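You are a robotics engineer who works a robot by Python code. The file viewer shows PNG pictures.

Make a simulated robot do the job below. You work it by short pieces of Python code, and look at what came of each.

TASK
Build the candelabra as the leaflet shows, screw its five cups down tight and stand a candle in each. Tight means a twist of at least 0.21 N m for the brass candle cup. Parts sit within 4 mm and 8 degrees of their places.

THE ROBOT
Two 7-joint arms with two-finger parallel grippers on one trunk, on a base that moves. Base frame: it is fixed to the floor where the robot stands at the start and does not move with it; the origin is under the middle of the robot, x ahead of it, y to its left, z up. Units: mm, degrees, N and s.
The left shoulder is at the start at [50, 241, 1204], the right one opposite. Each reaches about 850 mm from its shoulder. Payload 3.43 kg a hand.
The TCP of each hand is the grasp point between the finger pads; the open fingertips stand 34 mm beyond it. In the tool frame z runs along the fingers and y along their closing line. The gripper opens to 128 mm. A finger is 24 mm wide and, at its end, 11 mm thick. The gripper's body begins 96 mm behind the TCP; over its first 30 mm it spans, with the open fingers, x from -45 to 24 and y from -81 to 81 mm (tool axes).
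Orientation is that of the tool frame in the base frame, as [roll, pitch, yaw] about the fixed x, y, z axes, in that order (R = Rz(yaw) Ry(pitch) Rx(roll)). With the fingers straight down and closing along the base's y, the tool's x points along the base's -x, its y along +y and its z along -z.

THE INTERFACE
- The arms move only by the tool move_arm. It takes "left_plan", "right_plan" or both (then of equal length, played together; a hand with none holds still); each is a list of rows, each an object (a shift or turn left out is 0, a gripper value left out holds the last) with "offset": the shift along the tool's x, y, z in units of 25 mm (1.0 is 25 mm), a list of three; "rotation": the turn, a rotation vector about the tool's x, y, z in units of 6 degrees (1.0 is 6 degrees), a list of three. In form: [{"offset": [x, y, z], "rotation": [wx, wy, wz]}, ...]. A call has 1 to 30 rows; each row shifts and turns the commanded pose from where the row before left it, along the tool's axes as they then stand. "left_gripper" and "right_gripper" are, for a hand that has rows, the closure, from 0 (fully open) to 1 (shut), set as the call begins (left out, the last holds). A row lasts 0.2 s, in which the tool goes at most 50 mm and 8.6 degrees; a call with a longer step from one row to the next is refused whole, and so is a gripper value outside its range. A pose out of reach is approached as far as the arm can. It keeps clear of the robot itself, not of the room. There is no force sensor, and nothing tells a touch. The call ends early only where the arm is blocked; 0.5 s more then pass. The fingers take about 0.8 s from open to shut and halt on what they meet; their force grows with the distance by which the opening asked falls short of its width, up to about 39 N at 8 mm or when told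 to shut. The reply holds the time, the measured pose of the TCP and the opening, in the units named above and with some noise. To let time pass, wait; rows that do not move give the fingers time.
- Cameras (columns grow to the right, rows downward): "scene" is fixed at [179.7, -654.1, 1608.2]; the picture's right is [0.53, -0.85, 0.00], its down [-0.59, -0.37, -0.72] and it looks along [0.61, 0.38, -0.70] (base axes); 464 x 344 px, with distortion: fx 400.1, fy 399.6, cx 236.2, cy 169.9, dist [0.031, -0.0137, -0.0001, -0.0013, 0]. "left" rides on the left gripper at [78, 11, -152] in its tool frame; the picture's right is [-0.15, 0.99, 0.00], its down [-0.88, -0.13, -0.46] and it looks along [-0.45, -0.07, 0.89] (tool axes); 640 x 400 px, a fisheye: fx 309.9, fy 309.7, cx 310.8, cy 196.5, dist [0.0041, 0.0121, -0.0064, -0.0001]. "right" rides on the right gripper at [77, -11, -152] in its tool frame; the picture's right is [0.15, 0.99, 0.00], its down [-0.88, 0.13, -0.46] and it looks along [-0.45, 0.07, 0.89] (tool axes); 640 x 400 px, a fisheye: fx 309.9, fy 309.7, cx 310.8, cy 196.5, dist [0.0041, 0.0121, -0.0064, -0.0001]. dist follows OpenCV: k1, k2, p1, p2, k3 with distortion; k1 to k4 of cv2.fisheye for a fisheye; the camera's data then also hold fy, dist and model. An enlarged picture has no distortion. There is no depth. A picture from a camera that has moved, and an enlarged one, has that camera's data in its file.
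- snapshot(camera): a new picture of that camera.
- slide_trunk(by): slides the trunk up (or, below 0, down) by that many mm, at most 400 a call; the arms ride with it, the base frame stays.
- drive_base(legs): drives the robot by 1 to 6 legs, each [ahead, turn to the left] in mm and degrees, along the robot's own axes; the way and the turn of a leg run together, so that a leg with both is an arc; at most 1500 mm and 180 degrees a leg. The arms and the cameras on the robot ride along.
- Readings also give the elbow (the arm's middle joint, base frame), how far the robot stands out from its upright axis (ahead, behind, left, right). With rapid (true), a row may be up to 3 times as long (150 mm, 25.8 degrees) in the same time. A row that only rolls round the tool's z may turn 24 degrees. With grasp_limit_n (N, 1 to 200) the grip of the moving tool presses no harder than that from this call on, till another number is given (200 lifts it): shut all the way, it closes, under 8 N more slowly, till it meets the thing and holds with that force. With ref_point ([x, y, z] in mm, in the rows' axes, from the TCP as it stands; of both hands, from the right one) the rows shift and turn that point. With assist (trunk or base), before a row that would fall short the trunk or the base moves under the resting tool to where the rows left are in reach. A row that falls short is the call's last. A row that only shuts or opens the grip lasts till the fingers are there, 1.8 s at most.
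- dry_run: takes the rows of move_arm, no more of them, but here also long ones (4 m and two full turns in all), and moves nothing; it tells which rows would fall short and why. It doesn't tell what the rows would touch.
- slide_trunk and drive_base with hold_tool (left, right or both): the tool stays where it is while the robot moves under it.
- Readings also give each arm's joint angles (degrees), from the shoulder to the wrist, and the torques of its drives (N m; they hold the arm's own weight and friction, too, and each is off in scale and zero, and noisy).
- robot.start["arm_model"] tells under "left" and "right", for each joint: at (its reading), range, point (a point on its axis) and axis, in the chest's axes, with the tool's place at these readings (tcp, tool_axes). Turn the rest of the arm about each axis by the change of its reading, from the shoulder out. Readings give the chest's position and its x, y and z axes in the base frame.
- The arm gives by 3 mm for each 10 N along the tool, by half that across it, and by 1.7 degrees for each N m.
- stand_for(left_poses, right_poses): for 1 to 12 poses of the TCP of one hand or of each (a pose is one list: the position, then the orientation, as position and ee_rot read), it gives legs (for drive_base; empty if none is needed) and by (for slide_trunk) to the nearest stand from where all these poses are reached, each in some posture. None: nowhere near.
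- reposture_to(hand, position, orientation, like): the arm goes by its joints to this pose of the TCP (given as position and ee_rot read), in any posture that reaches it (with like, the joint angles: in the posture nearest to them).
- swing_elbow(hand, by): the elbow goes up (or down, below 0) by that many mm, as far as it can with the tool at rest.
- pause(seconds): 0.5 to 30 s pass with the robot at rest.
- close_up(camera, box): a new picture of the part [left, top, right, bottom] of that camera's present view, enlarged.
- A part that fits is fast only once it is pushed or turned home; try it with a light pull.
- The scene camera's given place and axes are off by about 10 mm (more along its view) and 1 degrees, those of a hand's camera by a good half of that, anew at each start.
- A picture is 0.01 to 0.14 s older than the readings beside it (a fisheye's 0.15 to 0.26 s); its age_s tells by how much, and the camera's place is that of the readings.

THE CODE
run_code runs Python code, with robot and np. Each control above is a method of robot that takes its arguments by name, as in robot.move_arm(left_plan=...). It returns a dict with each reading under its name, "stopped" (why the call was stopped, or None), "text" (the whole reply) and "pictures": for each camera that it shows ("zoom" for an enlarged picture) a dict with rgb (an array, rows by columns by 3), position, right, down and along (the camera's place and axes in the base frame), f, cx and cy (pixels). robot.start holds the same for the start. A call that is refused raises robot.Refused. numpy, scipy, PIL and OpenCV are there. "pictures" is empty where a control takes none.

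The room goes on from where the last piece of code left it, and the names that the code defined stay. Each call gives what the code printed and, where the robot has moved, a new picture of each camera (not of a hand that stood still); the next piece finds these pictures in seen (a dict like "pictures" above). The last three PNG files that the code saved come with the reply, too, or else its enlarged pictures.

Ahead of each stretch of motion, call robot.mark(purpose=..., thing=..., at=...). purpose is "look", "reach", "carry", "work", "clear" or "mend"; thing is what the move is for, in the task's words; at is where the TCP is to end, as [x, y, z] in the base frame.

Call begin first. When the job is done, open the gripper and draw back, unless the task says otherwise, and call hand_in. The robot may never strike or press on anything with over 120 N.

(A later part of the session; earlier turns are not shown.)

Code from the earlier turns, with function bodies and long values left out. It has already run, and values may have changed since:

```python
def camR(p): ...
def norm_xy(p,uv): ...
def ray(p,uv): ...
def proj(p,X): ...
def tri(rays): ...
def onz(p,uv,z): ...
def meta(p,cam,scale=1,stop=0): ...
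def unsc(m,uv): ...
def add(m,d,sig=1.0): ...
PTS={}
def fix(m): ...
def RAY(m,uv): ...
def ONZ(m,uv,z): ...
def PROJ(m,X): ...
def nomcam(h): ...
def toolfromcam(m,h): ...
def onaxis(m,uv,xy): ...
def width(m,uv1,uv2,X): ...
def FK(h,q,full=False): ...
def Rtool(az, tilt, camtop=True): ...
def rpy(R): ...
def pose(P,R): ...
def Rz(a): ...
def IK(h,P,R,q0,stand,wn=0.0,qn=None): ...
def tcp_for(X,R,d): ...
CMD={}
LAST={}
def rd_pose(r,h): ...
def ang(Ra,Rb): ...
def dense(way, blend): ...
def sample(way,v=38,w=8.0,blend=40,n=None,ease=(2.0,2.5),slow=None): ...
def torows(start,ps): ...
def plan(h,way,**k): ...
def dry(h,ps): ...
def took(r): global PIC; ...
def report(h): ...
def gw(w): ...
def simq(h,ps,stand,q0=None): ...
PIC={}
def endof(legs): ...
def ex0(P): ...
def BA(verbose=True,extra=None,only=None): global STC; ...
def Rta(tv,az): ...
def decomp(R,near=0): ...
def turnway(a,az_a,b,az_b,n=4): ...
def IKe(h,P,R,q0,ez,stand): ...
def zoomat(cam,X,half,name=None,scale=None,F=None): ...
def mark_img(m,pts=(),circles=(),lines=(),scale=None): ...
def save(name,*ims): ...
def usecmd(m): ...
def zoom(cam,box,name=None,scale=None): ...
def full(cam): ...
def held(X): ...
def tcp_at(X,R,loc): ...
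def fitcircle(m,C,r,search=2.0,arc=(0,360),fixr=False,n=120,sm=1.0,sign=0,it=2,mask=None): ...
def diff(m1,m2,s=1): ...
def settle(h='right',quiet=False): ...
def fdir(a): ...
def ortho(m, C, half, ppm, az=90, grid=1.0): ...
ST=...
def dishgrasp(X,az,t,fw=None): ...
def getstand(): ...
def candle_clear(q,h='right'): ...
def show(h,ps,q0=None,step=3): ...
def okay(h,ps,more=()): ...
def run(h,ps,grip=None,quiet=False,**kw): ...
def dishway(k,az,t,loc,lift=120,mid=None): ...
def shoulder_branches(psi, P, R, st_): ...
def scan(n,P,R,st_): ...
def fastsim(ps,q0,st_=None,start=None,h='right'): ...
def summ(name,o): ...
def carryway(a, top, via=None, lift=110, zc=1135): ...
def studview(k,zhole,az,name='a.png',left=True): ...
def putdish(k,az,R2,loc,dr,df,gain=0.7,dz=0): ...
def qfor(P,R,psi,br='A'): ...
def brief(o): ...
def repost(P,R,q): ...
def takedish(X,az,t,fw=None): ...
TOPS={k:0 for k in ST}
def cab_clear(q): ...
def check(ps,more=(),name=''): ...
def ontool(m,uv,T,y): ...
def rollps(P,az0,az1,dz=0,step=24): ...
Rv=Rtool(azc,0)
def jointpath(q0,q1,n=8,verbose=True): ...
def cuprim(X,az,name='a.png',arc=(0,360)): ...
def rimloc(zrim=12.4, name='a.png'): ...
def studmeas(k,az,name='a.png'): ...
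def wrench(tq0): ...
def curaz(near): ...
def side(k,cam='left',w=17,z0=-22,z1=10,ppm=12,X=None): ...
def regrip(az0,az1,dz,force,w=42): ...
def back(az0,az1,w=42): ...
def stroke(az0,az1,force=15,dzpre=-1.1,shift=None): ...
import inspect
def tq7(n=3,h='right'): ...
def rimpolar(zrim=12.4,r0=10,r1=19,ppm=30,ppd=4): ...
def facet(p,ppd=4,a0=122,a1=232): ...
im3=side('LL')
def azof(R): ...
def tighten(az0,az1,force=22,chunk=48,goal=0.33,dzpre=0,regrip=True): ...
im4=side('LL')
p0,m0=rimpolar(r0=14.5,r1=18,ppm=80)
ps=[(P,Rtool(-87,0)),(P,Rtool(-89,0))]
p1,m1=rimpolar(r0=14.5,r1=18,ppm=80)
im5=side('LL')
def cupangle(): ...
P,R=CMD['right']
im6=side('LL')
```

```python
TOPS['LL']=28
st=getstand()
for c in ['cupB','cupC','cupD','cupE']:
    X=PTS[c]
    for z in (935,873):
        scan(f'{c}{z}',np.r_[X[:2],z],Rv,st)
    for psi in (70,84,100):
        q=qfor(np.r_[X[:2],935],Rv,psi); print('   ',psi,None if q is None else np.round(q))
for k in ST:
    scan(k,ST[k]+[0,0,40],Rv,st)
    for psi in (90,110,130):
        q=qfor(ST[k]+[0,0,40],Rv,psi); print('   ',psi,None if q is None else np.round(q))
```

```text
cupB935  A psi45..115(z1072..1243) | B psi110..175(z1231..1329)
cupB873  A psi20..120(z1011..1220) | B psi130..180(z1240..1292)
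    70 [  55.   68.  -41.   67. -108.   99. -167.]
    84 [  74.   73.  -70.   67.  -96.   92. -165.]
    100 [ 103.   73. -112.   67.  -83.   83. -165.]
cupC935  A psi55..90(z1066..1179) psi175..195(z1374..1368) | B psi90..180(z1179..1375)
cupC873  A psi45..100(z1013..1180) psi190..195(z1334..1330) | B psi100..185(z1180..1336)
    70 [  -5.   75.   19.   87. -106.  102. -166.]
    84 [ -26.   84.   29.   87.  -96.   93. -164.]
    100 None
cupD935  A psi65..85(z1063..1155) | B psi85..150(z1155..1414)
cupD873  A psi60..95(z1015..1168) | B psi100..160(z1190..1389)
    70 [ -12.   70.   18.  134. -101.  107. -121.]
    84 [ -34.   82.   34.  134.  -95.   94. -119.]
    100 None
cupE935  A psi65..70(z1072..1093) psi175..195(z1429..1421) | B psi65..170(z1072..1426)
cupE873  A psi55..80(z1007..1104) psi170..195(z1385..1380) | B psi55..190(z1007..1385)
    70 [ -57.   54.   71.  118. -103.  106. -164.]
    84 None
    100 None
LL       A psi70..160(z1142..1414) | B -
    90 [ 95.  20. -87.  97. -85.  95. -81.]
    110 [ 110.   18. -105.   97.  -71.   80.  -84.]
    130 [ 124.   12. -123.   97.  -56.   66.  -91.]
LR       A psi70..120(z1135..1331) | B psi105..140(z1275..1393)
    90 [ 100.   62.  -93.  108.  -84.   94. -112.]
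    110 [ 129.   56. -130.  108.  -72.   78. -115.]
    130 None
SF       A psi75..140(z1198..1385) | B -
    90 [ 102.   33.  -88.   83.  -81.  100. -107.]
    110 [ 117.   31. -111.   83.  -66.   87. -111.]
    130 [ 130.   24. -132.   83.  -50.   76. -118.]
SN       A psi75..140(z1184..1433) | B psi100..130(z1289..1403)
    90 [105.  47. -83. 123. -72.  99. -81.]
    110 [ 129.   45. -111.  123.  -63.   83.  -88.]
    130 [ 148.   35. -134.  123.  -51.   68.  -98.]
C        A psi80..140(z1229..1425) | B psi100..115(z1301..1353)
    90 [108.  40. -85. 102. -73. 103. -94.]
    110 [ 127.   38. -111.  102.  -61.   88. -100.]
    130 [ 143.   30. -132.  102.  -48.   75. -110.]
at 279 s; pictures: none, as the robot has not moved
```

```python
def carry_way(X,k,az0,az1,hover=55):
    S=ST[k]; top=S+[0,0,50+hover]; zc=max(top[2],1160 if k in('SF','SN','C') else 1075)
    R0=Rtool(az0,0); R1=Rtool(az1,0)
    mid=np.r_[X[:2]*0.75+S[:2]*0.25,0.35*990+0.65*zc]; 
    m2=np.r_[X[:2]*0.35+S[:2]*0.65,zc]
    return [(np.r_[X[:2],873.],R0),(np.r_[X[:2],985.],R0),(mid,R0),(m2,Rtool(az0+(az1-az0)*0.45,0)),(top,R1)]
for c,psi,az0 in (('cupB',84,165),('cupB',95,165),('cupC',70,165),('cupC',80,165),('cupD',75,180),('cupD',75,200),('cupE',66,165)):
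    X=PTS[c]; q0=qfor(np.r_[X[:2],935],Rtool(az0,0),psi)
    if q0 is None: print(c,'none'); continue
    q1=fastsim([(np.r_[X[:2],z],Rtool(az0,0)) for z in (920,900,873)],q0)[-1][0]
    print(c,psi,az0,np.round(q0),np.round(q1))
    for k in ('SF','C','SN','LR'):
        for daz in (0,45):
            ps=sample(carry_way(X,k,az0,az0+daz)); S=ST[k]
            more=[(S+[0,0,z],Rtool(az0+daz,0)) for z in (80,60,40)]
            o=fastsim(ps+more,q1); summ(f'  {k} {daz}',o)
```

```text
cupB 84 165 [  74.   73.  -70.   67.  -96.   92. -160.] [  67.   71.  -73.   65.  -95.   83. -161.]
  SF 0       [ 101.   33.  -86.   83.  -82.  101. -102.] err 0.2 elz 1240 margin 1 j6 cand 172 rows 21
  SF 45      [ 100.   33.  -85.   83.  -83.  102. -146.] err 0.2 elz 1237 margin 1 j6 cand 172 rows 21
  C 0        [110.  40. -88. 102. -72. 101. -90.] err 0.3 elz 1273 margin 1 j6 cand 172 rows 21
  C 45       [ 108.   40.  -86.  102.  -73.  103. -134.] err 0.2 elz 1266 margin 1 j6 cand 172 rows 21
  SN 0       [112.  47. -91. 123. -70.  94. -77.] err 0.2 elz 1270 margin 1 j6 cand 172 rows 21
  SN 45      [ 109.   47.  -88.  123.  -71.   96. -122.] err 0.2 elz 1262 margin 1 j6 cand 172 rows 21
  LR 0       [  80.   60.  -68.  108.  -91.  104. -106.] err 0.3 elz 1165 margin 1 j6 cand 172 rows 17
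  LR 45      [  80.   60.  -67.  108.  -91.  105. -151.] err 0.3 elz 1165 margin 1 j6 cand 172 rows 17
cupB 95 165 [  94.   73.  -99.   67.  -87.   86. -160.] [  87.   72. -101.   65.  -85.   76. -161.]
  SF 0       [ 105.   33.  -91.   83.  -79.   98. -102.] err 0.2 elz 1255 margin 3 j6 cand 199 rows 21
  SF 45      [ 103.   33.  -89.   83.  -80.   99. -147.] err 0.2 elz 1250 margin 3 j6 cand 199 rows 21
  C 0        [111.  40. -89. 102. -71. 100. -90.] err 0.3 elz 1276 margin 1 j6 cand 199 rows 21
  C 45       [ 108.   40.  -86.  102.  -73.  102. -134.] err 0.2 elz 1268 margin 1 j6 cand 199 rows 21
  SN 0       [112.  47. -91. 123. -70.  94. -77.] err 0.2 elz 1270 margin 1 j6 cand 199 rows 21
  SN 45      [ 109.   47.  -88.  123.  -70.   96. -122.] err 0.2 elz 1262 margin 1 j6 cand 199 rows 21
  LR 0       [ 102.   62.  -95.  108.  -83.   93. -107.] err 0.3 elz 1219 margin 10 j6 cand 199 rows 17
  LR 45      [ 101.   62.  -94.  108.  -83.   94. -152.] err 0.3 elz 1217 margin 10 j6 cand 199 rows 17
cupC 70 165 [  -5.   75.   19.   87. -106.  102. -161.] [  -6.   71.   14.   86. -110.   95. -162.]
  SF 0       [ -64.  146.   73.   87.  -69.   88. -104.] err 22.4 elz 1297 margin 1 j2 cand 128 rows 22
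  SF 45      [ -63.  146.   70.   87.  -68.   86. -149.] err 17.7 elz 1304 margin 1 j2 cand 128 rows 22
  C 0        [-50. 143.  66. 102. -59.  86. -97.] err 0.3 elz 1347 margin 1 j2 cand 128 rows 22
  C 45       [ -47.  144.   62.  102.  -57.   84. -143.] err 0.3 elz 1358 margin 1 j2 cand 128 rows 22
  SN 0       [-30. 146.  44. 123. -50.  66. -94.] err 0.2 elz 1410 margin 1 j2 cand 128 rows 21
  SN 45      [ -32.  145.   46.  123.  -51.   68. -138.] err 0.2 elz 1402 margin 2 j2 cand 128 rows 21
  LR 0       [ -38.  135.   30.  108.  -60.   66. -116.] err 0.3 elz 1355 margin 8 j6 cand 128 rows 17
  LR 45      [ -40.  132.   34.  108.  -63.   68. -159.] err 0.3 elz 1342 margin 8 j6 cand 128 rows 17
cupC 80 165 [ -17.   81.   23.   87.  -99.   96. -159.] [ -15.   81.   11.   86.  -98.   85. -159.]
  SF 0       [ -59.  146.   65.   89.  -65.   83. -105.] err 22.3 elz 1318 margin 1 j2 cand 161 rows 22
  SF 45      [ -65.  146.   73.   87.  -69.   88. -149.] err 18.2 elz 1297 margin 1 j2 cand 161 rows 22
  C 0        [-50. 143.  66. 102. -59.  86. -96.] err 0.3 elz 1346 margin 2 j2 cand 161 rows 22
  C 45       [ -48.  144.   63.  102.  -58.   85. -142.] err 0.3 elz 1354 margin 1 j2 cand 161 rows 22
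  SN 0       [-32. 144.  47. 123. -52.  68. -92.] err 0.2 elz 1400 margin 2 j2 cand 162 rows 21
  SN 45      [ -36.  141.   52.  123.  -55.   72. -134.] err 0.2 elz 1384 margin 5 j6 cand 162 rows 21
  LR 0       [ -42.  130.   36.  108.  -65.   70. -114.] err 0.2 elz 1334 margin 12 j6 cand 161 rows 17
  LR 45      [ -44.  129.   39.  108.  -67.   72. -158.] err 0.3 elz 1324 margin 12 j7 cand 162 rows 17
cupD 75 180 [ -16.   74.   20.  134.  -99.  103. -130.] [ -20.   71.   12.  132. -109.   95. -133.]
  SF 0       [ -63.  146.   71.   87.  -68.   87. -119.] err 23.2 elz 1301 margin 1 j2 cand 133 rows 19
  SF 45      [ -65.  146.   73.   87.  -69.   88. -164.] err 21.8 elz 1296 margin 1 j2 cand 133 rows 19
  C 0        [ -49.  144.   64.  102.  -58.   85. -112.] err 0.1 elz 1353 margin 1 j2 cand 134 rows 17
  C 45       [ -48.  144.   63.  102.  -58.   84. -158.] err 0.3 elz 1356 margin 1 j2 cand 134 rows 18
  SN 0       [ -30.  146.   44.  123.  -50.   66. -109.] err 0.3 elz 1410 margin 1 j2 cand 133 rows 17
  SN 45      [ -35.  142.   50.  123.  -54.   70. -150.] err 0.3 elz 1390 margin 4 j2 cand 133 rows 18
  LR 0       [ -40.  132.   33.  108.  -63.   68. -130.] err 0.3 elz 1343 margin 9 j4 cand 133 rows 14
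  LR 45      [ -55.  123.   56.  108.  -74.   81. -169.] err 0.3 elz 1281 margin 1 j7 cand 133 rows 16
cupD 75 200 [ -16.   74.   20.  134.  -99.  103. -150.] [ -20.   71.   12.  132. -109.   95. -153.]
  SF 0       [ -63.  146.   71.   87.  -68.   87. -139.] err 23.2 elz 1301 margin 1 j2 cand 133 rows 19
  SF 45      [ -61.  146.   71.   96.  -72.   85. -171.] err 52.8 elz 1310 margin 1 j2 cand 133 rows 19
  C 0        [ -49.  143.   64.  102.  -58.   85. -132.] err 0.1 elz 1353 margin 1 j2 cand 134 rows 17
  C 45       [ -64.  140.   84.  102.  -69.   97. -171.] err 7.2 elz 1295 margin 1 j7 cand 134 rows 18
  SN 0       [ -30.  146.   44.  123.  -50.   66. -129.] err 0.3 elz 1410 margin 1 j2 cand 133 rows 17
  SN 45      [ -40.  139.   56.  123.  -57.   74. -167.] err 0.3 elz 1370 margin 1 j7 cand 133 rows 18
  LR 0       [ -40.  132.   33.  108.  -63.   68. -150.] err 0.3 elz 1343 margin 9 j4 cand 133 rows 14
  LR 45      [ -57.  124.   59.  118.  -81.   81. -170.] err 63.0 elz 1281 margin 1 j7 cand 133 rows 16
cupE 66 165 [ -52.   53.   69.  118. -105.  109. -160.] [ -53.   50.   59.  117. -111.   99. -162.]
  SF 0       [ -63.  146.   72.   87.  -68.   87. -104.] err 23.8 elz 1301 margin 1 j2 cand 135 rows 23
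  SF 45      [ -65.  145.   73.   88.  -70.   88. -149.] err 24.8 elz 1296 margin 1 j1 cand 135 rows 23
  C 0        [-51. 143.  67. 102. -60.  87. -96.] err 35.1 elz 1344 margin 1 j6 cand 135 rows 22
  C 45       [ -50.  143.   65.  102.  -59.   86. -142.] err 35.1 elz 1348 margin 1 j6 cand 135 rows 22
  SN 0       [-35. 142.  50. 123. -54.  70. -90.] err 38.8 elz 1390 margin 1 j6 cand 135 rows 21
  SN 45      [ -38.  140.   54.  123.  -56.   73. -133.] err 38.8 elz 1376 margin 1 j6 cand 135 rows 21
  LR 0       [ -65.  120.   68.  108.  -78.   87. -108.] err 0.3 elz 1253 margin 1 j6 cand 135 rows 18
  LR 45      [ -65.  120.   68.  108.  -78.   87. -153.] err 0.3 elz 1253 margin 1 j6 cand 135 rows 18
at 279 s; pictures: none, as the robot has not moved
```

```python
P,R=CMD['right']; X=PTS['cupB']
for zl in (1110,1150):
    ps=plan('right',[(np.r_[P[:2],1045],R),(np.r_[P[0]+8,P[1]-25,zl],Rtool(-83+25,0))])
    o=fastsim(ps,LAST['right_joint angles']); q0=summ('lift',o)
    q1=qfor(np.r_[X[:2],940],Rtool(165,0),95); print(np.round(q1))
    jointpath(q0,q1,12)
```

```text
lift         [ 134.   17. -119.   92.  -48.   79.  129.] err 0.1 elz 1389 margin 14 j7 cand 309 rows 7
[  96.   73. -100.   67.  -87.   86. -160.]
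   [ 743.  189. 1076.] tilt 0 cand 310 cab 299
   [ 773.  174. 1076.] tilt 3 cand 307 cab 290
   [ 805.  152. 1073.] tilt 6 cand 301 cab 282
   [ 835.  123. 1066.] tilt 8 cand 293 cab 277
   [ 862.   87. 1054.] tilt 9 cand 284 cab 275
   [ 885.   44. 1038.] tilt 10 cand 274 cab 280
   [ 903.   -6. 1019.] tilt 10 cand 265 cab 290
   [914. -61. 997.] tilt 9 cand 257 cab 306
   [ 916. -121.  973.] tilt 8 cand 246 cab 312
   [ 909. -184.  949.] tilt 6 cand 235 cab 317
   [ 892. -250.  926.] tilt 3 cand 228 cab 330
   [ 864. -317.  906.] tilt 0 cand 217 cab 346
lift         [ 136.   17. -117.   88.  -46.   85.  128.] err 0.1 elz 1400 margin 14 j7 cand 309 rows 7
[  96.   73. -100.   67.  -87.   86. -160.]
   [ 743.  189. 1116.] tilt 0 cand 311 cab 333
   [ 774.  172. 1113.] tilt 3 cand 308 cab 321
   [ 806.  148. 1106.] tilt 6 cand 303 cab 310
   [ 836.  119. 1095.] tilt 8 cand 296 cab 303
   [ 863.   82. 1079.] tilt 10 cand 287 cab 298
   [ 886.   39. 1060.] tilt 10 cand 277 cab 299
   [ 904.  -10. 1036.] tilt 11 cand 268 cab 305
   [ 914.  -64. 1010.] tilt 10 cand 259 cab 318
   [ 916. -123.  983.] tilt 8 cand 248 cab 321
   [ 909. -186.  955.] tilt 6 cand 237 cab 323
   [ 891. -251.  929.] tilt 3 cand 229 cab 333
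   [ 864. -317.  906.] tilt 0 cand 217 cab 346
at 279 s; pictures: none, as the robot has not moved
```

```python
def rollway(pts,az0,az1,fr=None):
    pts=[np.array(p,float) for p in pts]; d=np.r_[0,np.cumsum([np.linalg.norm(b-a) for a,b in zip(pts[:-1],pts[1:])])]
    fr=d/d[-1] if fr is None else fr
    return [(p,Rtool(az0+(az1-az0)*f,0)) for p,f in zip(pts,fr)]
P,R=CMD['right']; X=PTS['cupB']
pts=[P,np.r_[P[:2],1050],[745,170,1130],[775,40,1135],[810,-130,1060],np.r_[X[:2]+[-8,30],975],np.r_[X[:2],935]]
for w in (8.4,12):
    way=rollway(pts,-83,165,[0,0.06,0.25,0.5,0.75,0.94,1])
    ps=sample(way,v=42,w=w,ease=(1,1.5)); o=fastsim(ps,LAST['right_joint angles']); summ('rows',o)
    for i in range(0,len(o),3): print('  ',np.round(ps[i][0]),np.round(o[i][0]),int(o[i][2][2]))
```

```text
rows         [ 104.   72. -114.   67.  -82.   82. -160.] err 0.1 elz 1207 margin 11 j7 cand 228 rows 31
   [ 735.  214. 1019.] [ 129.   10. -126.   96.  -50.   64.  153.] 1372
   [ 738.  200. 1076.] [ 131.   16. -119.   94.  -51.   75.  127.] 1378
   [ 743.  177. 1118.] [ 131.   21. -114.   93.  -52.   83.  101.] 1377
   [ 754.  133. 1131.] [ 130.   29. -110.   95.  -56.   89.   75.] 1363
   [ 766.   81. 1133.] [ 129.   37. -108.   97.  -60.   93.   46.] 1343
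   [ 778.   26. 1128.] [ 127.   46. -106.   99.  -64.   97.   16.] 1319
   [ 792.  -42. 1099.] [ 123.   57. -107.  101.  -70.   98.  -16.] 1285
   [ 806. -110. 1069.] [ 121.   66. -108.   99.  -76.   98.  -51.] 1256
   [ 827. -188. 1028.] [ 117.   72. -110.   92.  -82.   96.  -90.] 1232
   [ 851. -271.  984.] [ 111.   74. -112.   78.  -84.   90. -131.] 1218
   [ 864. -317.  935.] [ 104.   72. -114.   67.  -82.   82. -160.] 1207
rows         [ 104.   72. -114.   67.  -82.   82. -160.] err 0.1 elz 1207 margin 11 j7 cand 228 rows 23
   [ 735.  214. 1025.] [ 129.   11. -126.   96.  -50.   66.  151.] 1373
   [ 741.  189. 1096.] [ 131.   18. -117.   94.  -51.   79.  115.] 1378
   [ 752.  140. 1131.] [ 130.   27. -111.   95.  -55.   88.   78.] 1366
   [ 769.   68. 1134.] [ 128.   40. -108.   98.  -61.   94.   39.] 1338
   [ 787.  -18. 1110.] [ 125.   53. -107.  101.  -68.   98.   -4.] 1297
   [ 806. -112. 1068.] [ 121.   66. -108.   99.  -76.   98.  -52.] 1256
   [ 834. -215. 1014.] [ 115.   73. -110.   88.  -83.   94. -103.] 1227
   [ 861. -307.  948.] [ 106.   73. -113.   70.  -83.   84. -153.] 1210
at 279 s; pictures: none, as the robot has not moved
```

```python
P,R=CMD['right']; X=PTS['cupB']; AZ=160
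way=rollway(pts,-83,AZ,[0,0.07,0.25,0.5,0.75,0.94,1])
ps=sample(way,v=42,w=8.5,ease=(0.6,1.0),n=30)
print(max(ang(a[1],b[1]) for a,b in zip([CMD['right']]+ps[:-1],ps)), max(np.linalg.norm(a[0]-b[0]) for a,b in zip([CMD['right']]+ps[:-1],ps)))
assert check(ps,name='toB')
robot.mark(purpose='clear',thing='brass candle cup',at=[float(P[0]),float(P[1]),1050.])
run('right',[(P,R)],grip=gw(45),quiet=True); print(LAST['right_width'])
robot.mark(purpose='reach',thing='brass candle cup',at=[float(X[0]),float(X[1]),873.])
run('right',ps,quiet=True); settle()
ci,m=cuprim(X,AZ)
```

```text
8.245673566338697 32.96553502919846
toB          [ 105.   72. -114.   67.  -82.   82. -155.] err 0.1 elz 1208 margin 16 j7 cand 229 rows 30
   candelabra clearance 233
45.2
right t=286.5 cmd [ 863.59 -317.38  935.  ] read-cmd [ 1.91 -0.22  1.6 ] rot [-0.28  0.1   0.1 ] w 45.2 
   q [106.2, 71.6, -115.9, 66.3, -81.4, 82.6, -155.5] tq [9.3, -2.19, 7.13, -0.66, -0.01, 0.08, -0.05] elbow [564.7, -321.9, 1208.7] chest [301.2, 165.1, 1185.1]
inner (array([ 861.2 , -316.91,  860.53]), 12.06237411671681, 0.115, 0.66)
at 286 s; pictures: scene, right, a.png
```

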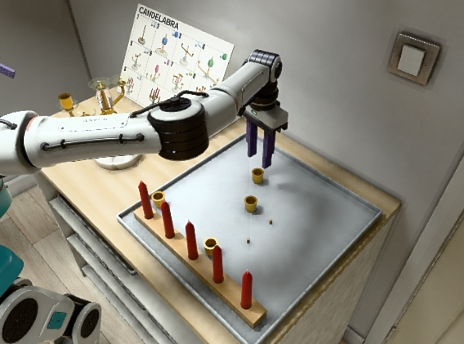

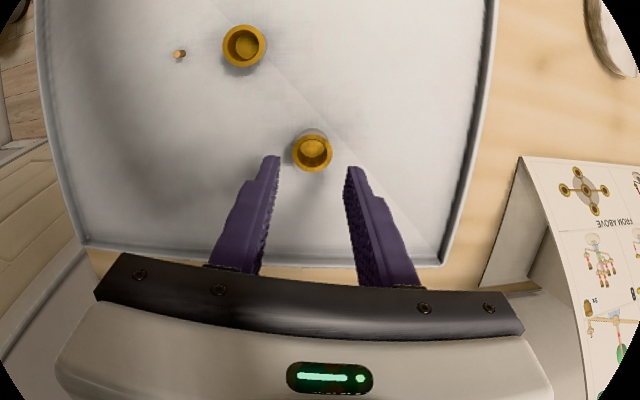

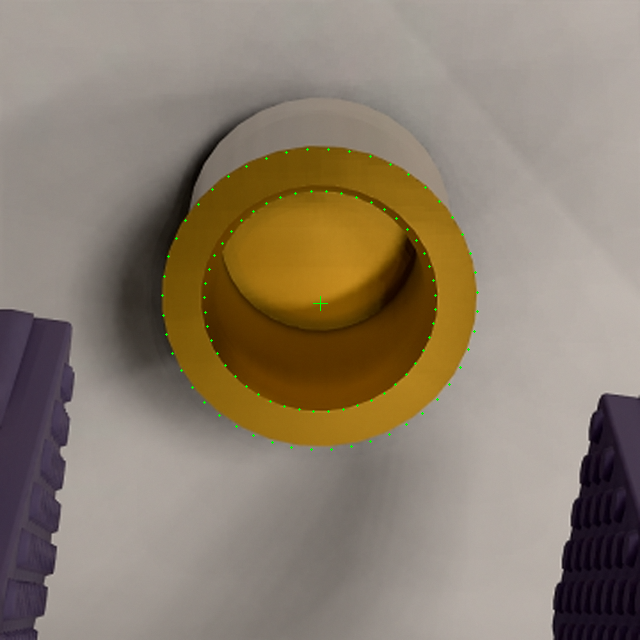

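```python
def cupfit(X,name='a.png'):
    az=azof(CMD['right'][1]); m=zoomat('right',X,26,scale=1)
    ci=fitcircle(m,X,12.3,2.4,((az+60,az+300),),it=3); co=fitcircle(m,ci[0],16.4,1.0,it=2)
    print('inner',ci,'\nouter',co)
    if name: save(name,mark_img(m,[ci[0]],[ci[:2],co[:2]]))
    return (ci[0]+co[0])/2
Xm=cupfit(X,None)
Pr,Rr=rd_pose(LAST,'right'); Pc,Rc=toolfromcam(PIC['right'],'right'); print(Pr-CMD['right'][0],Pc-CMD['right'][0])
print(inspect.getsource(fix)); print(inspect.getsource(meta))
```

```text
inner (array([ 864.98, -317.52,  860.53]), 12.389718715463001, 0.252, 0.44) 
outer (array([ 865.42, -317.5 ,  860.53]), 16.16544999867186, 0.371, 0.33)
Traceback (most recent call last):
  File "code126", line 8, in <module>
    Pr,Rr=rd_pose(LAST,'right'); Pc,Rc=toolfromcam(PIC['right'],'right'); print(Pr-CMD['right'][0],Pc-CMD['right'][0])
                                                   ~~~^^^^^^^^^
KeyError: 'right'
at 286 s; pictures: 702_zoom.png
```

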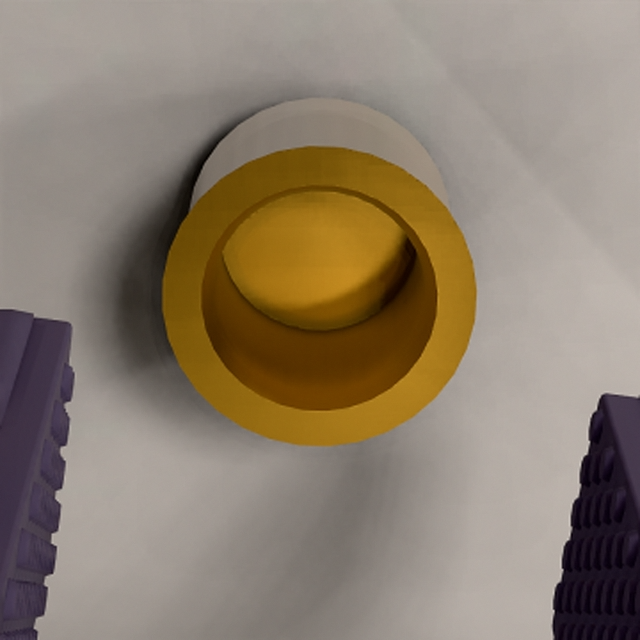

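```python
Xm=cupfit(np.array([861.2,-316.9,860.53]))
```

```text
inner (array([ 860.85, -316.91,  860.53]), 12.315304127599678, 0.017, 1.0) 
outer (array([ 860.85, -316.91,  860.53]), 16.393658037998726, 0.023, 0.99)
at 286 s; pictures: a.png
```

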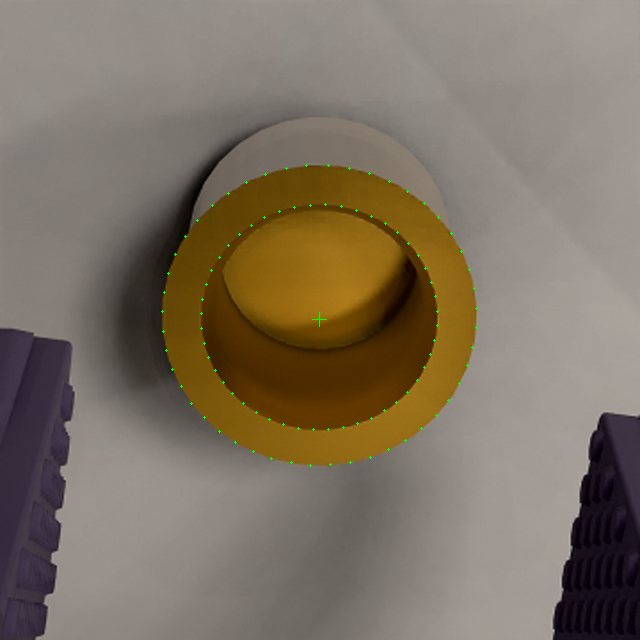

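```python
Rg=Rtool(AZ,0); G=np.array([861.5,-317.0,873.])
ps=plan('right',[(G+[0,0,25],Rg),(G,Rg)],v=25,blend=8); assert check(ps,name='down')
run('right',ps,quiet=True)
run('right',[CMD['right']],grip=1,grasp_limit_n=15,quiet=True); settle()
loc,rb,rl=rimloc(13)
```

```text
down         [  98.   71. -118.   66.  -79.   73. -156.] err 0.1 elz 1192 margin 16 j7 cand 209 rows 5
   candelabra clearance 318
right t=289.7 cmd [ 861.5 -317.   873. ] read-cmd [ 1.9 -0.5  0.9] rot [-0.22 -0.03  0.1 ] w 29.9 
   q [97.5, 70.7, -116.5, 65.5, -79.6, 73.5, -155.7] tq [9.02, -0.61, 6.82, -1.09, 0.0, 0.09, -0.09] elbow [574.4, -317.8, 1192.3] chest [301.2, 165.1, 1185.1]
  bore [-0.76 -0.07 13.  ] r 12.16 (0.109, 0.64)  lip [-0.44 -0.06 13.  ] r 16.50 (0.017, 1.0)
at 290 s; pictures: scene, right, a.png
```

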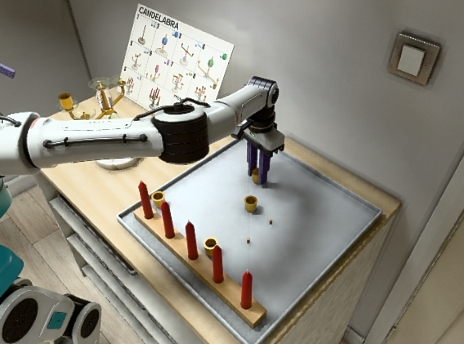

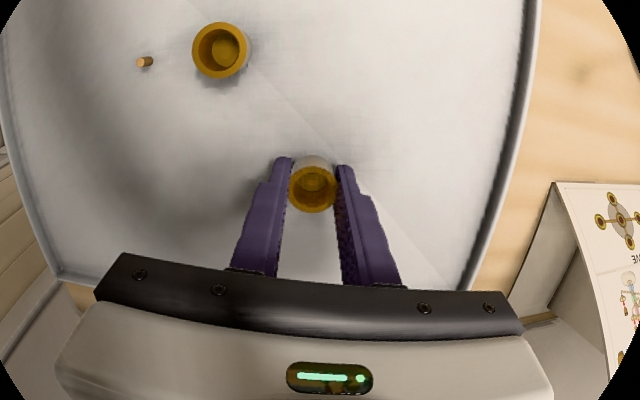

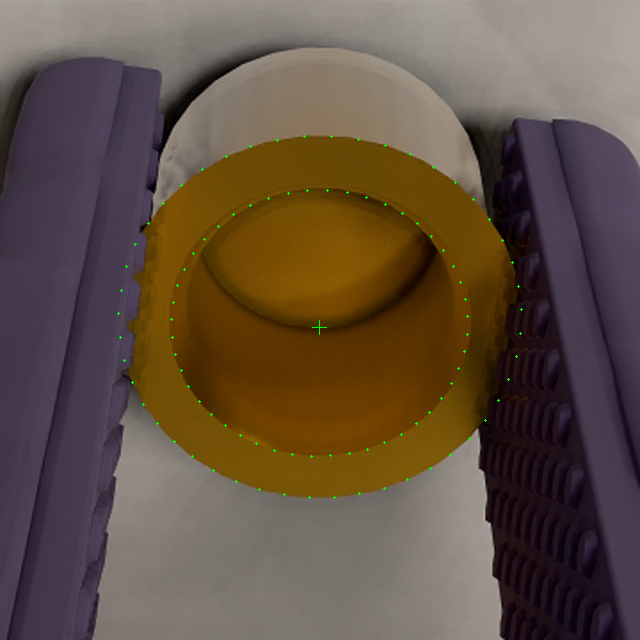

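```python
k='SF'; locF=np.array([-0.45,-0.06,50.4]); AZ1=AZ+52; R1=Rtool(AZ1,0)
H=tcp_at(ST[k]+[0,0,52],R1,locF)
pts=[CMD['right'][0],np.r_[G[:2],935],[850,-190,1020],[842,-20,1110],H]
ps=sample(rollway(pts,AZ,AZ1,[0,0,0.1,0.6,1]),v=40)
more=[(H-[0,0,z],R1) for z in (25,50,60)]
assert check(ps,more,'carry')
robot.mark(purpose='carry',thing='brass candle cup',at=[float(x) for x in H-[0,0,60]])
run('right',ps,quiet=True); settle()
loc,rb,rl=rimloc(13,'b.png')
m=studmeas(k,AZ1)
save('c.png',side(k,w=32,z0=-25,z1=65,ppm=8))
```

```text
carry        [ 112.   32. -101.   83.  -72.   93. -151.] err 0.2 elz 1283 margin 15 j6 cand 211 rows 19
   candelabra clearance 244
right t=293.8 cmd [ 839.34   99.94 1127.1 ] read-cmd [-0.34  1.36  0.4 ] rot [-0.19  0.12  0.3 ] w 29.8 
   q [115.9, 29.4, -98.3, 77.1, -69.1, 99.6, -152.7] tq [13.34, 0.75, 7.5, -1.88, 0.01, 0.09, -0.07] elbow [673.9, -143.6, 1307.9] chest [301.2, 165.1, 1187.9]
  bore [-0.6  -0.05 13.  ] r 12.38 (0.017, 0.88)  lip [-0.58 -0.06 13.  ] r 16.49 (0.023, 0.98)
at 294 s; pictures: scene, right, b.png, a.png, c.png
```

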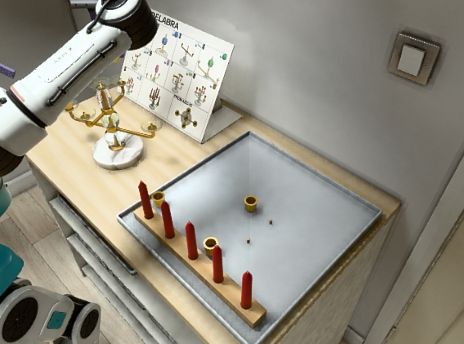

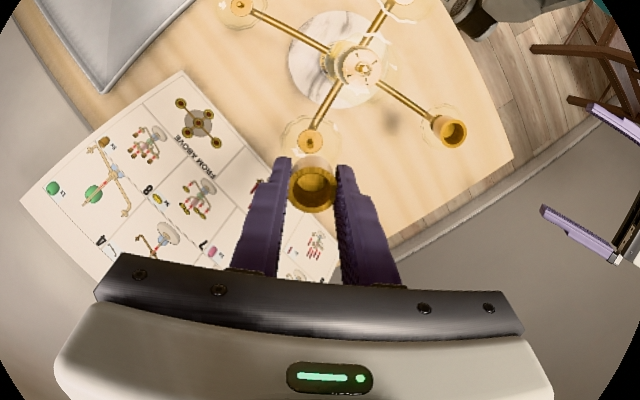

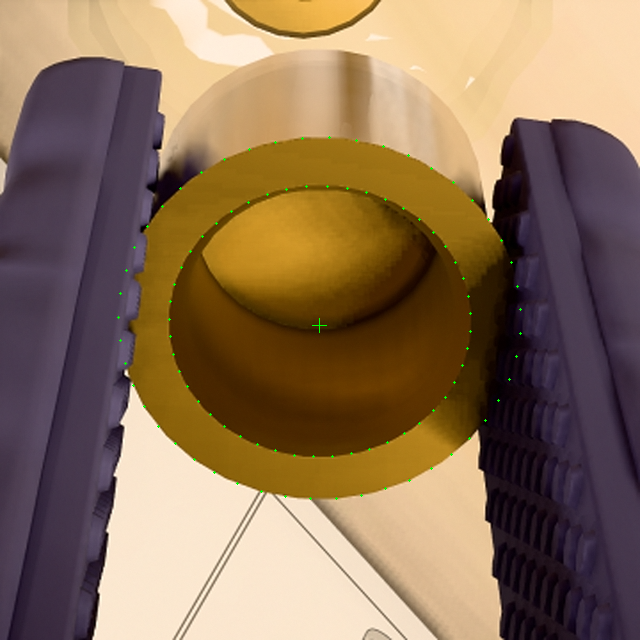

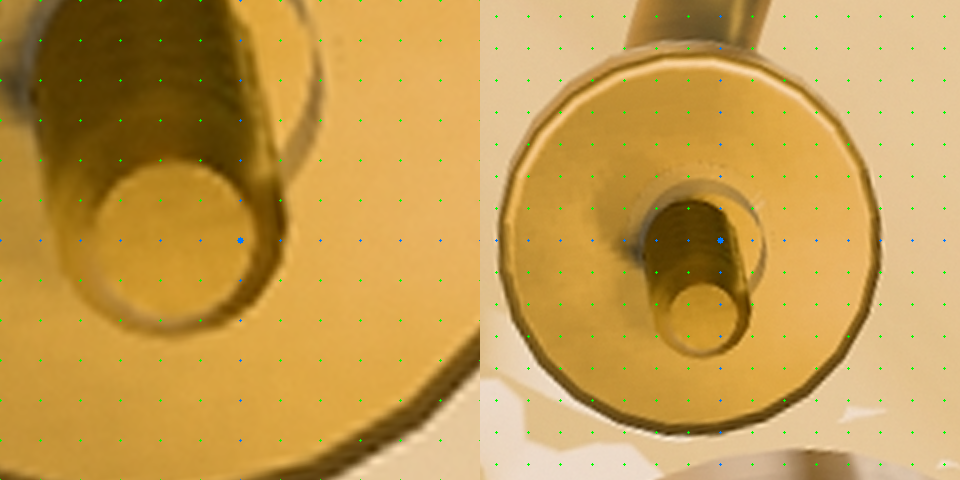

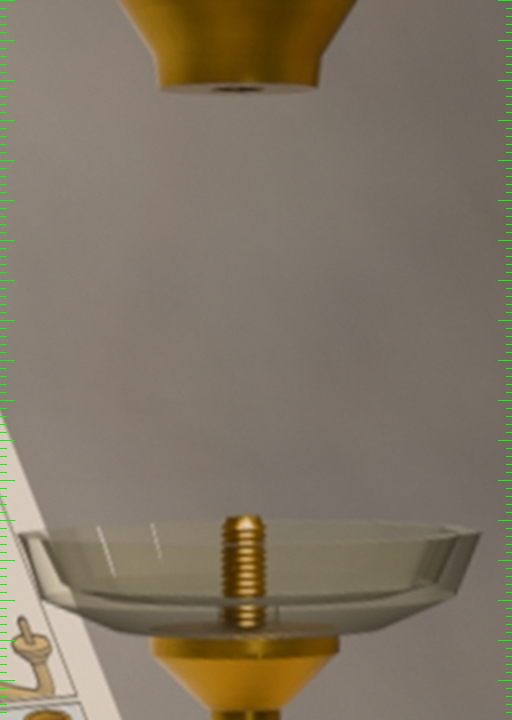

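```python
def flange(k,arc=55,name=None,r=None,X0=None):
    az=azof(CMD['right'][1]); X=(ST[k] if X0 is None else X0)-[0,0,15]; m=zoomat('right',X,18,scale=1)
    f=fitcircle(m,X,r or 11.8,1.6,((az-arc,az+arc),),fixr=r is not None,it=3,n=240)
    if name: save(name,mark_img(m,[f[0]],[f[:2]]))
    print('  flange',np.round(f[0]-(ST[k]-[0,0,15]),2),f[1:]); return f
def footpos(): P,R=CMD['right']; return P+R@locF
locF=np.array([-0.59,-0.06,50.4])
f0=flange(k,130,X0=ST[k]+[0.87,-1.4,0]); f1=flange(k,55,r=f0[1],X0=ST[k]+[0.87,-1.4,0])
T=ST[k]+[0.55,-1.1,0]
ps=plan('right',[(tcp_at(T+[0,0,2.5],R1,locF),R1)],v=22); assert okay('right',ps,[(tcp_at(T+[0,0,-9],R1,locF),R1)])
run('right',ps,quiet=True); settle()
f2=flange(k,55,'b.png',r=f0[1],X0=ST[k]+[0.5,-1,0]); print('foot',footpos()-ST[k])
save('a.png',side(k,z0=-20,z1=12))
```

```text
flange [ 1.47 -1.27  0.  ] (11.892033281059067, 0.074, 0.87)
  flange [ 1.46 -1.23  0.  ] (11.892033281059067, 0.033, 0.95)
right t=295.7 cmd [ 839.77   98.77 1077.6 ] read-cmd [-1.27  0.43  1.4 ] rot [-0.19  0.12  0.3 ] w 29.8 
   q [112.5, 31.8, -101.0, 82.5, -71.3, 93.8, -151.1] tq [13.56, -0.27, 7.81, -1.84, 0.02, 0.08, -0.11] elbow [678.8, -151.8, 1290.8] chest [301.3, 165.1, 1188.3]
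  flange [ 1.44 -0.26  0.  ] (11.892033281059067, 0.067, 0.67)
foot [ 0.55 -1.1   2.5 ]
at 296 s; pictures: scene, right, b.png, a.png
```

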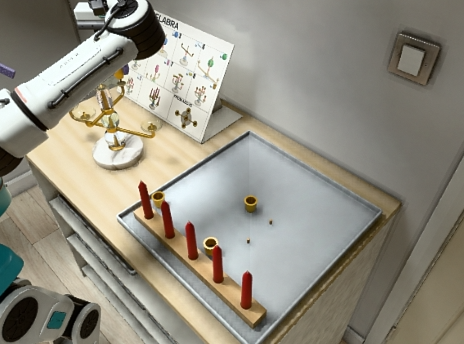

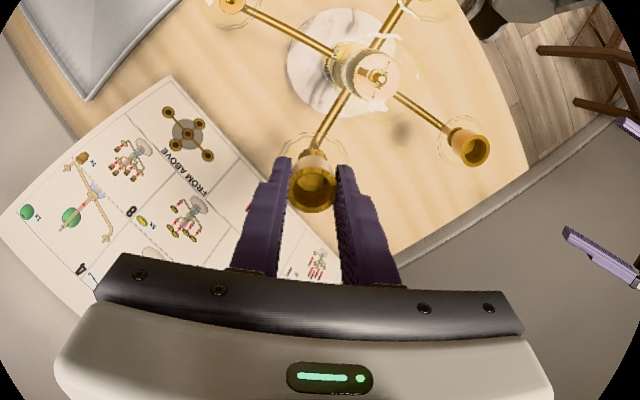

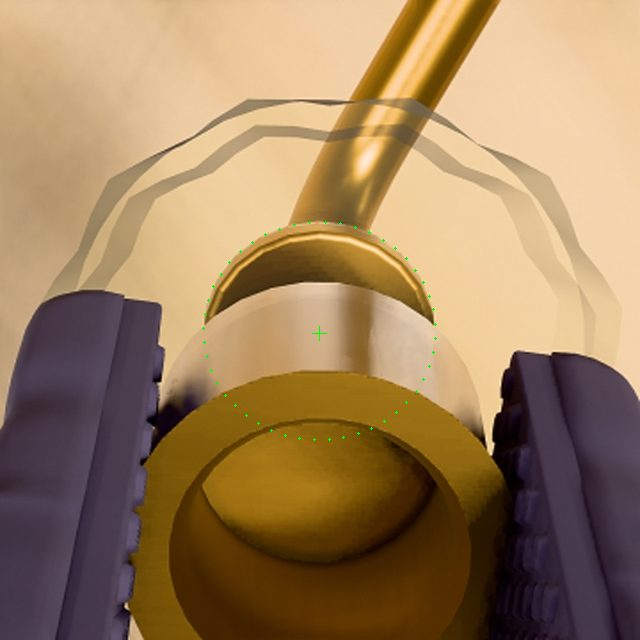

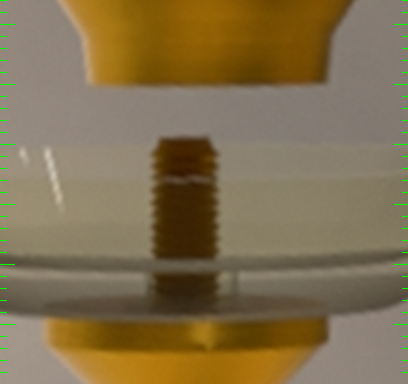

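```python
T=T+[1.25,0.75,0]
run('right',[(tcp_at(T+[0,0,0.3],R1,locF),R1)],quiet=True); settle()
f2=flange(k,55,'b.png',r=f0[1],X0=ST[k]+[1.5,0,0]); print('foot',footpos()-ST[k])
save('a.png',side(k,z0=-20,z1=12))
```

```text
right t=296.6 cmd [ 841.02   99.52 1075.4 ] read-cmd [-1.62  0.58  0.7 ] rot [-0.19  0.12  0.3 ] w 29.8 
   q [112.2, 31.5, -101.1, 82.1, -71.5, 93.5, -151.3] tq [13.47, 0.7, 7.82, -1.78, 0.03, 0.09, -0.09] elbow [682.3, -153.0, 1287.5] chest [301.3, 165.1, 1188.3]
  flange [1.79 0.63 0.  ] (11.892033281059067, 0.138, 0.68)
foot [ 1.8  -0.35  0.3 ]
at 297 s; pictures: scene, b.png, a.png
```

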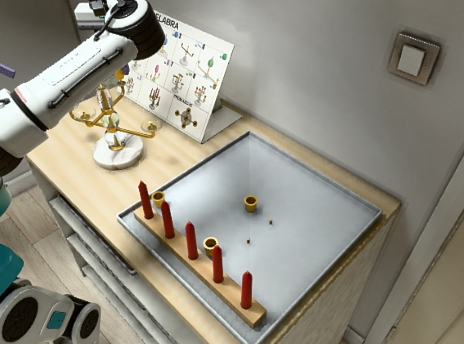

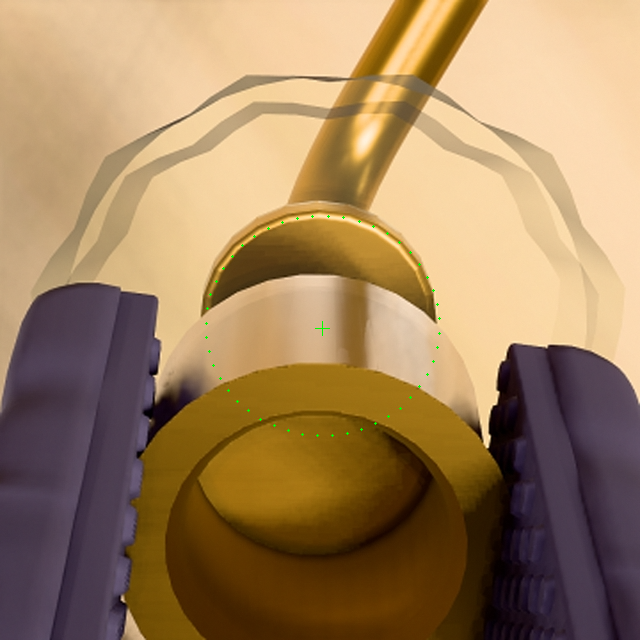

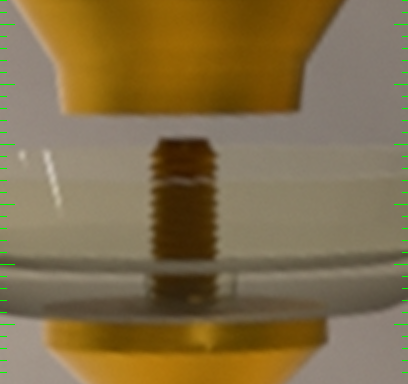

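```python
tq0=np.array(LAST['right_joint torques'])
ps=[(tcp_at(T+[0,0,z],R1,locF),R1) for z in (-2.5,-5.5,-8.6)]
run('right',ps,quiet=True); settle(); print('force',wrench(tq0))
loc,rb,rl=rimloc(13,None)
SV=[side(k,z0=-20,z1=12)]; save('a.png',*SV)
```

```text
right t=298.1 cmd [ 841.02   99.52 1066.5 ] read-cmd [0.18 0.18 0.2 ] rot [-0.17 -0.11  0.2 ] w 29.8 
   q [111.5, 31.8, -101.4, 82.8, -72.1, 92.7, -151.0] tq [13.75, -0.23, 7.86, -1.54, 0.05, -0.09, -0.07] elbow [677.3, -149.9, 1283.6] chest [301.2, 165.1, 1188.3]
force [-0.18 -0.83  0.22]
  bore [-0.51 -0.07 13.  ] r 12.38 (0.022, 0.91)  lip [-0.49 -0.08 13.  ] r 16.49 (0.023, 1.0)
at 298 s; pictures: scene, right, a.png
```

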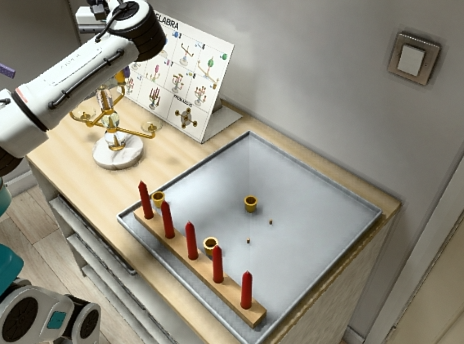

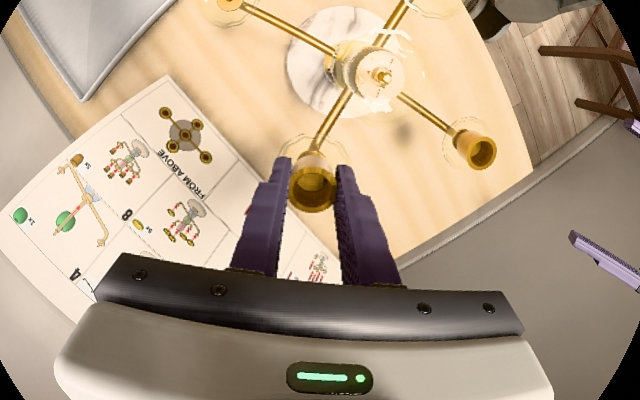

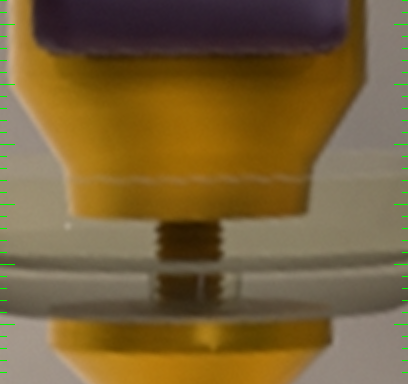

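```python
robot.mark(purpose='work',thing='brass candle cup',at=[float(x) for x in CMD['right'][0]-[0,0,4]])
P=np.r_[(CMD['right'][0][:2]+T[:2])/2,CMD['right'][0][2]-1.3]
A0,A1=AZ1,-108
ps=[(P,Rtool(A0-8,0))]+rollps(P,A0-8,A1); assert check(ps,name='stroke')
run('right',ps,quiet=True); settle(); print('force',wrench(tq0))
SV.append(side(k,z0=-20,z1=12)); save('a.png',*SV)
```

```text
stroke       [ 135.   18. -143.   83.  -39.   70.  154.] err 0.0 elz 1390 margin 3 j3 cand 273 rows 14
   candelabra clearance 244
right t=301.9 cmd [ 841.29   99.65 1065.2 ] read-cmd [-1.49  0.35 -0.5 ] rot [ 0.03 -0.22  0.2 ] w 29.8 
   q [129.2, 24.2, -130.5, 83.2, -51.4, 76.3, 160.7] tq [12.37, 0.67, 6.27, -3.4, -0.03, 0.09, -0.13] elbow [647.4, -122.5, 1360.9] chest [301.2, 165.2, 1188.3]
force [-1.1   0.72  1.54]
at 302 s; pictures: scene, right, a.png
```

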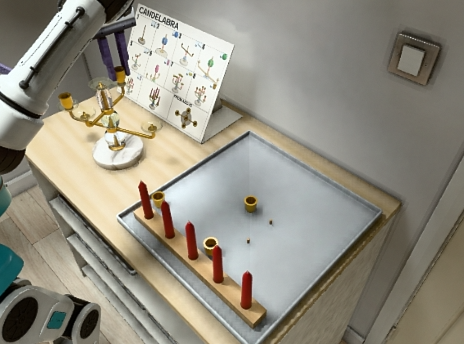

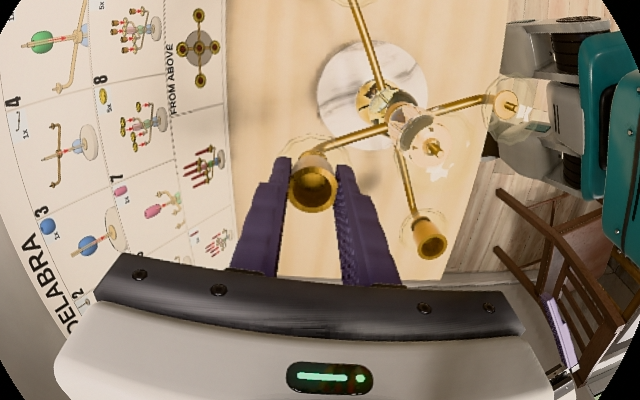

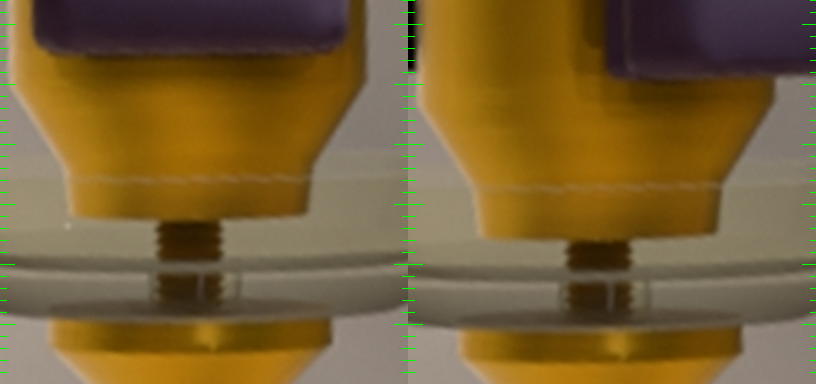

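```python
def cyc(az1,lo=-165,hi=167,force=15,dz=-0.9,span=None):
    # open, roll back, grip, turn clockwise; az1 = present tool azimuth (unwrapped)
    j=LAST['right_joint angles'][6]; a0=az1+min(span or 999,(j-lo)*1.01)
    P=CMD['right'][0]
    while 'every row' not in robot.dry_run(right_plan=torows(CMD['right'],rollps(P,az1,a0)))['text']: a0-=4
    back(az1,a0); j0=LAST['right_joint angles'][6]
    a1=a0-(hi-j0)*1.01
    while 'every row' not in robot.dry_run(right_plan=torows(CMD['right'],rollps(P,a0,a1)))['text']: a1+=4
    stroke(a0,a1,force,dz); print('   az',round(a0),'->',round(a1),'j7 from',j0,'turn',round(a0-a1)); return a1
az=A1; TURN=A0-A1
for i in range(3):
    az=cyc(az); SV.append(side(k,z0=-20,z1=12))
report('right'); save('a.png',*SV[1:])
```

```text
stroke: t 311.0 j7 161.3 twist reading -0.04 -0.1 w 29.5 z 1064.8 cmd [ 841.29   99.65 1064.3 ]
   az 221 -> -109 j7 from -159.2 turn 329
stroke: t 320.3 j7 161.8 twist reading -0.12 -0.1 w 29.5 z 1063.5 cmd [ 841.29   99.65 1063.4 ]
   az 221 -> -109 j7 from -159.3 turn 330
stroke: t 329.3 j7 161.6 twist reading -0.13 -0.13 w 29.5 z 1063.3 cmd [ 841.29   99.65 1062.5 ]
   az 222 -> -109 j7 from -159.8 turn 330
right t=329.3 cmd [ 841.29   99.65 1062.5 ] read-cmd [-0.39  0.15  0.8 ] rot [0.03 0.09 0.5 ] w 29.5 
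   q [127.5, 25.0, -128.5, 82.9, -53.1, 77.3, 161.6] tq [12.5, 0.61, 6.71, -3.49, -0.07, 0.01, -0.13] elbow [652.5, -130.0, 1354.8] chest [301.2, 165.0, 1188.1]
at 329 s; pictures: scene, right, a.png
```

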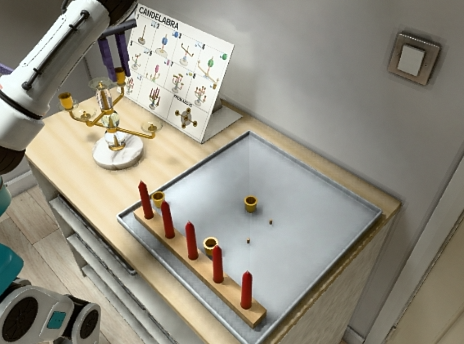

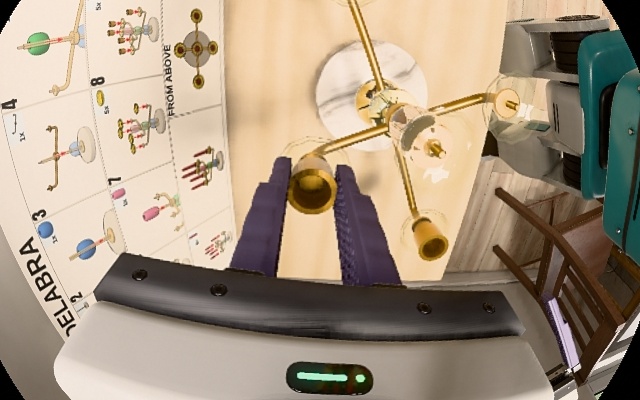

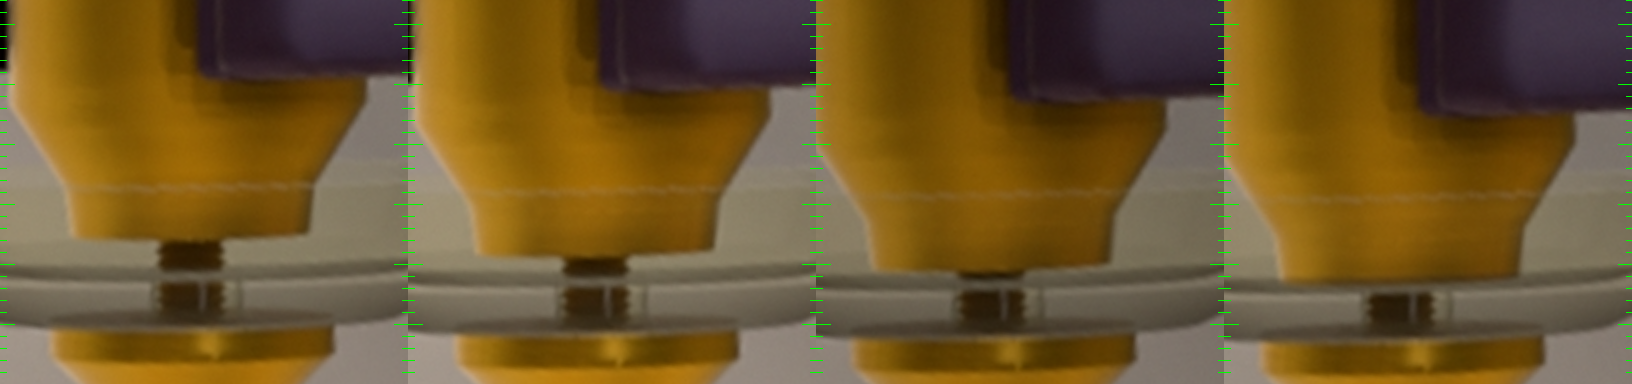

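```python
def finish(az1,span,fast,force=32,dz=0.0,step=20,goal=0.24):
    a0=az1+span; back(az1,a0); P,R=CMD['right']
    run('right',[(P,R)],grip=1,grasp_limit_n=force,quiet=True)
    if LAST['right_width']>33: run('right',[(P,R)],quiet=True)
    assert LAST['right_width']<33
    base=LAST['right_joint torques'][6]; az=a0; log=[]
    assert okay('right',rollps(P,a0,az1))
    while az>az1+.1:
        a2=max(az1,az-(fast if not log else step))
        run('right',rollps(P,az,a2),quiet=True); az=a2; log.append((round(az),LAST['right_joint torques'][6]))
        if log[-1][1]>=goal: break
    settle(quiet=True); print('base',base,'log',log,'settled',LAST['right_joint torques'][6],'j7',LAST['right_joint angles'][6]); return az
az=finish(az,250,120)
print(cupangle()); report('right')
SV.append(side(k,z0=-20,z1=12)); save('a.png',*SV[-3:])
```

```text
base -0.05 log [(21, 0.05), (1, 0.11), (-19, 0.07), (-39, 0.2), (-59, 0.26)] settled 0.2 j7 114.3
(np.float64(0.97), np.float64(12.09))
right t=338.6 cmd [ 841.29   99.65 1062.5 ] read-cmd [ 0.91 -0.85  0.6 ] rot [-0.33  0.15  0.6 ] w 29.2 
   q [122.5, 28.0, -120.1, 82.8, -59.8, 82.1, 114.3] tq [12.21, -0.86, 7.46, -2.25, 0.69, -0.59, 0.2] elbow [661.7, -137.3, 1332.9] chest [300.7, 165.5, 1189.1]
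at 339 s; pictures: scene, right, a.png
```

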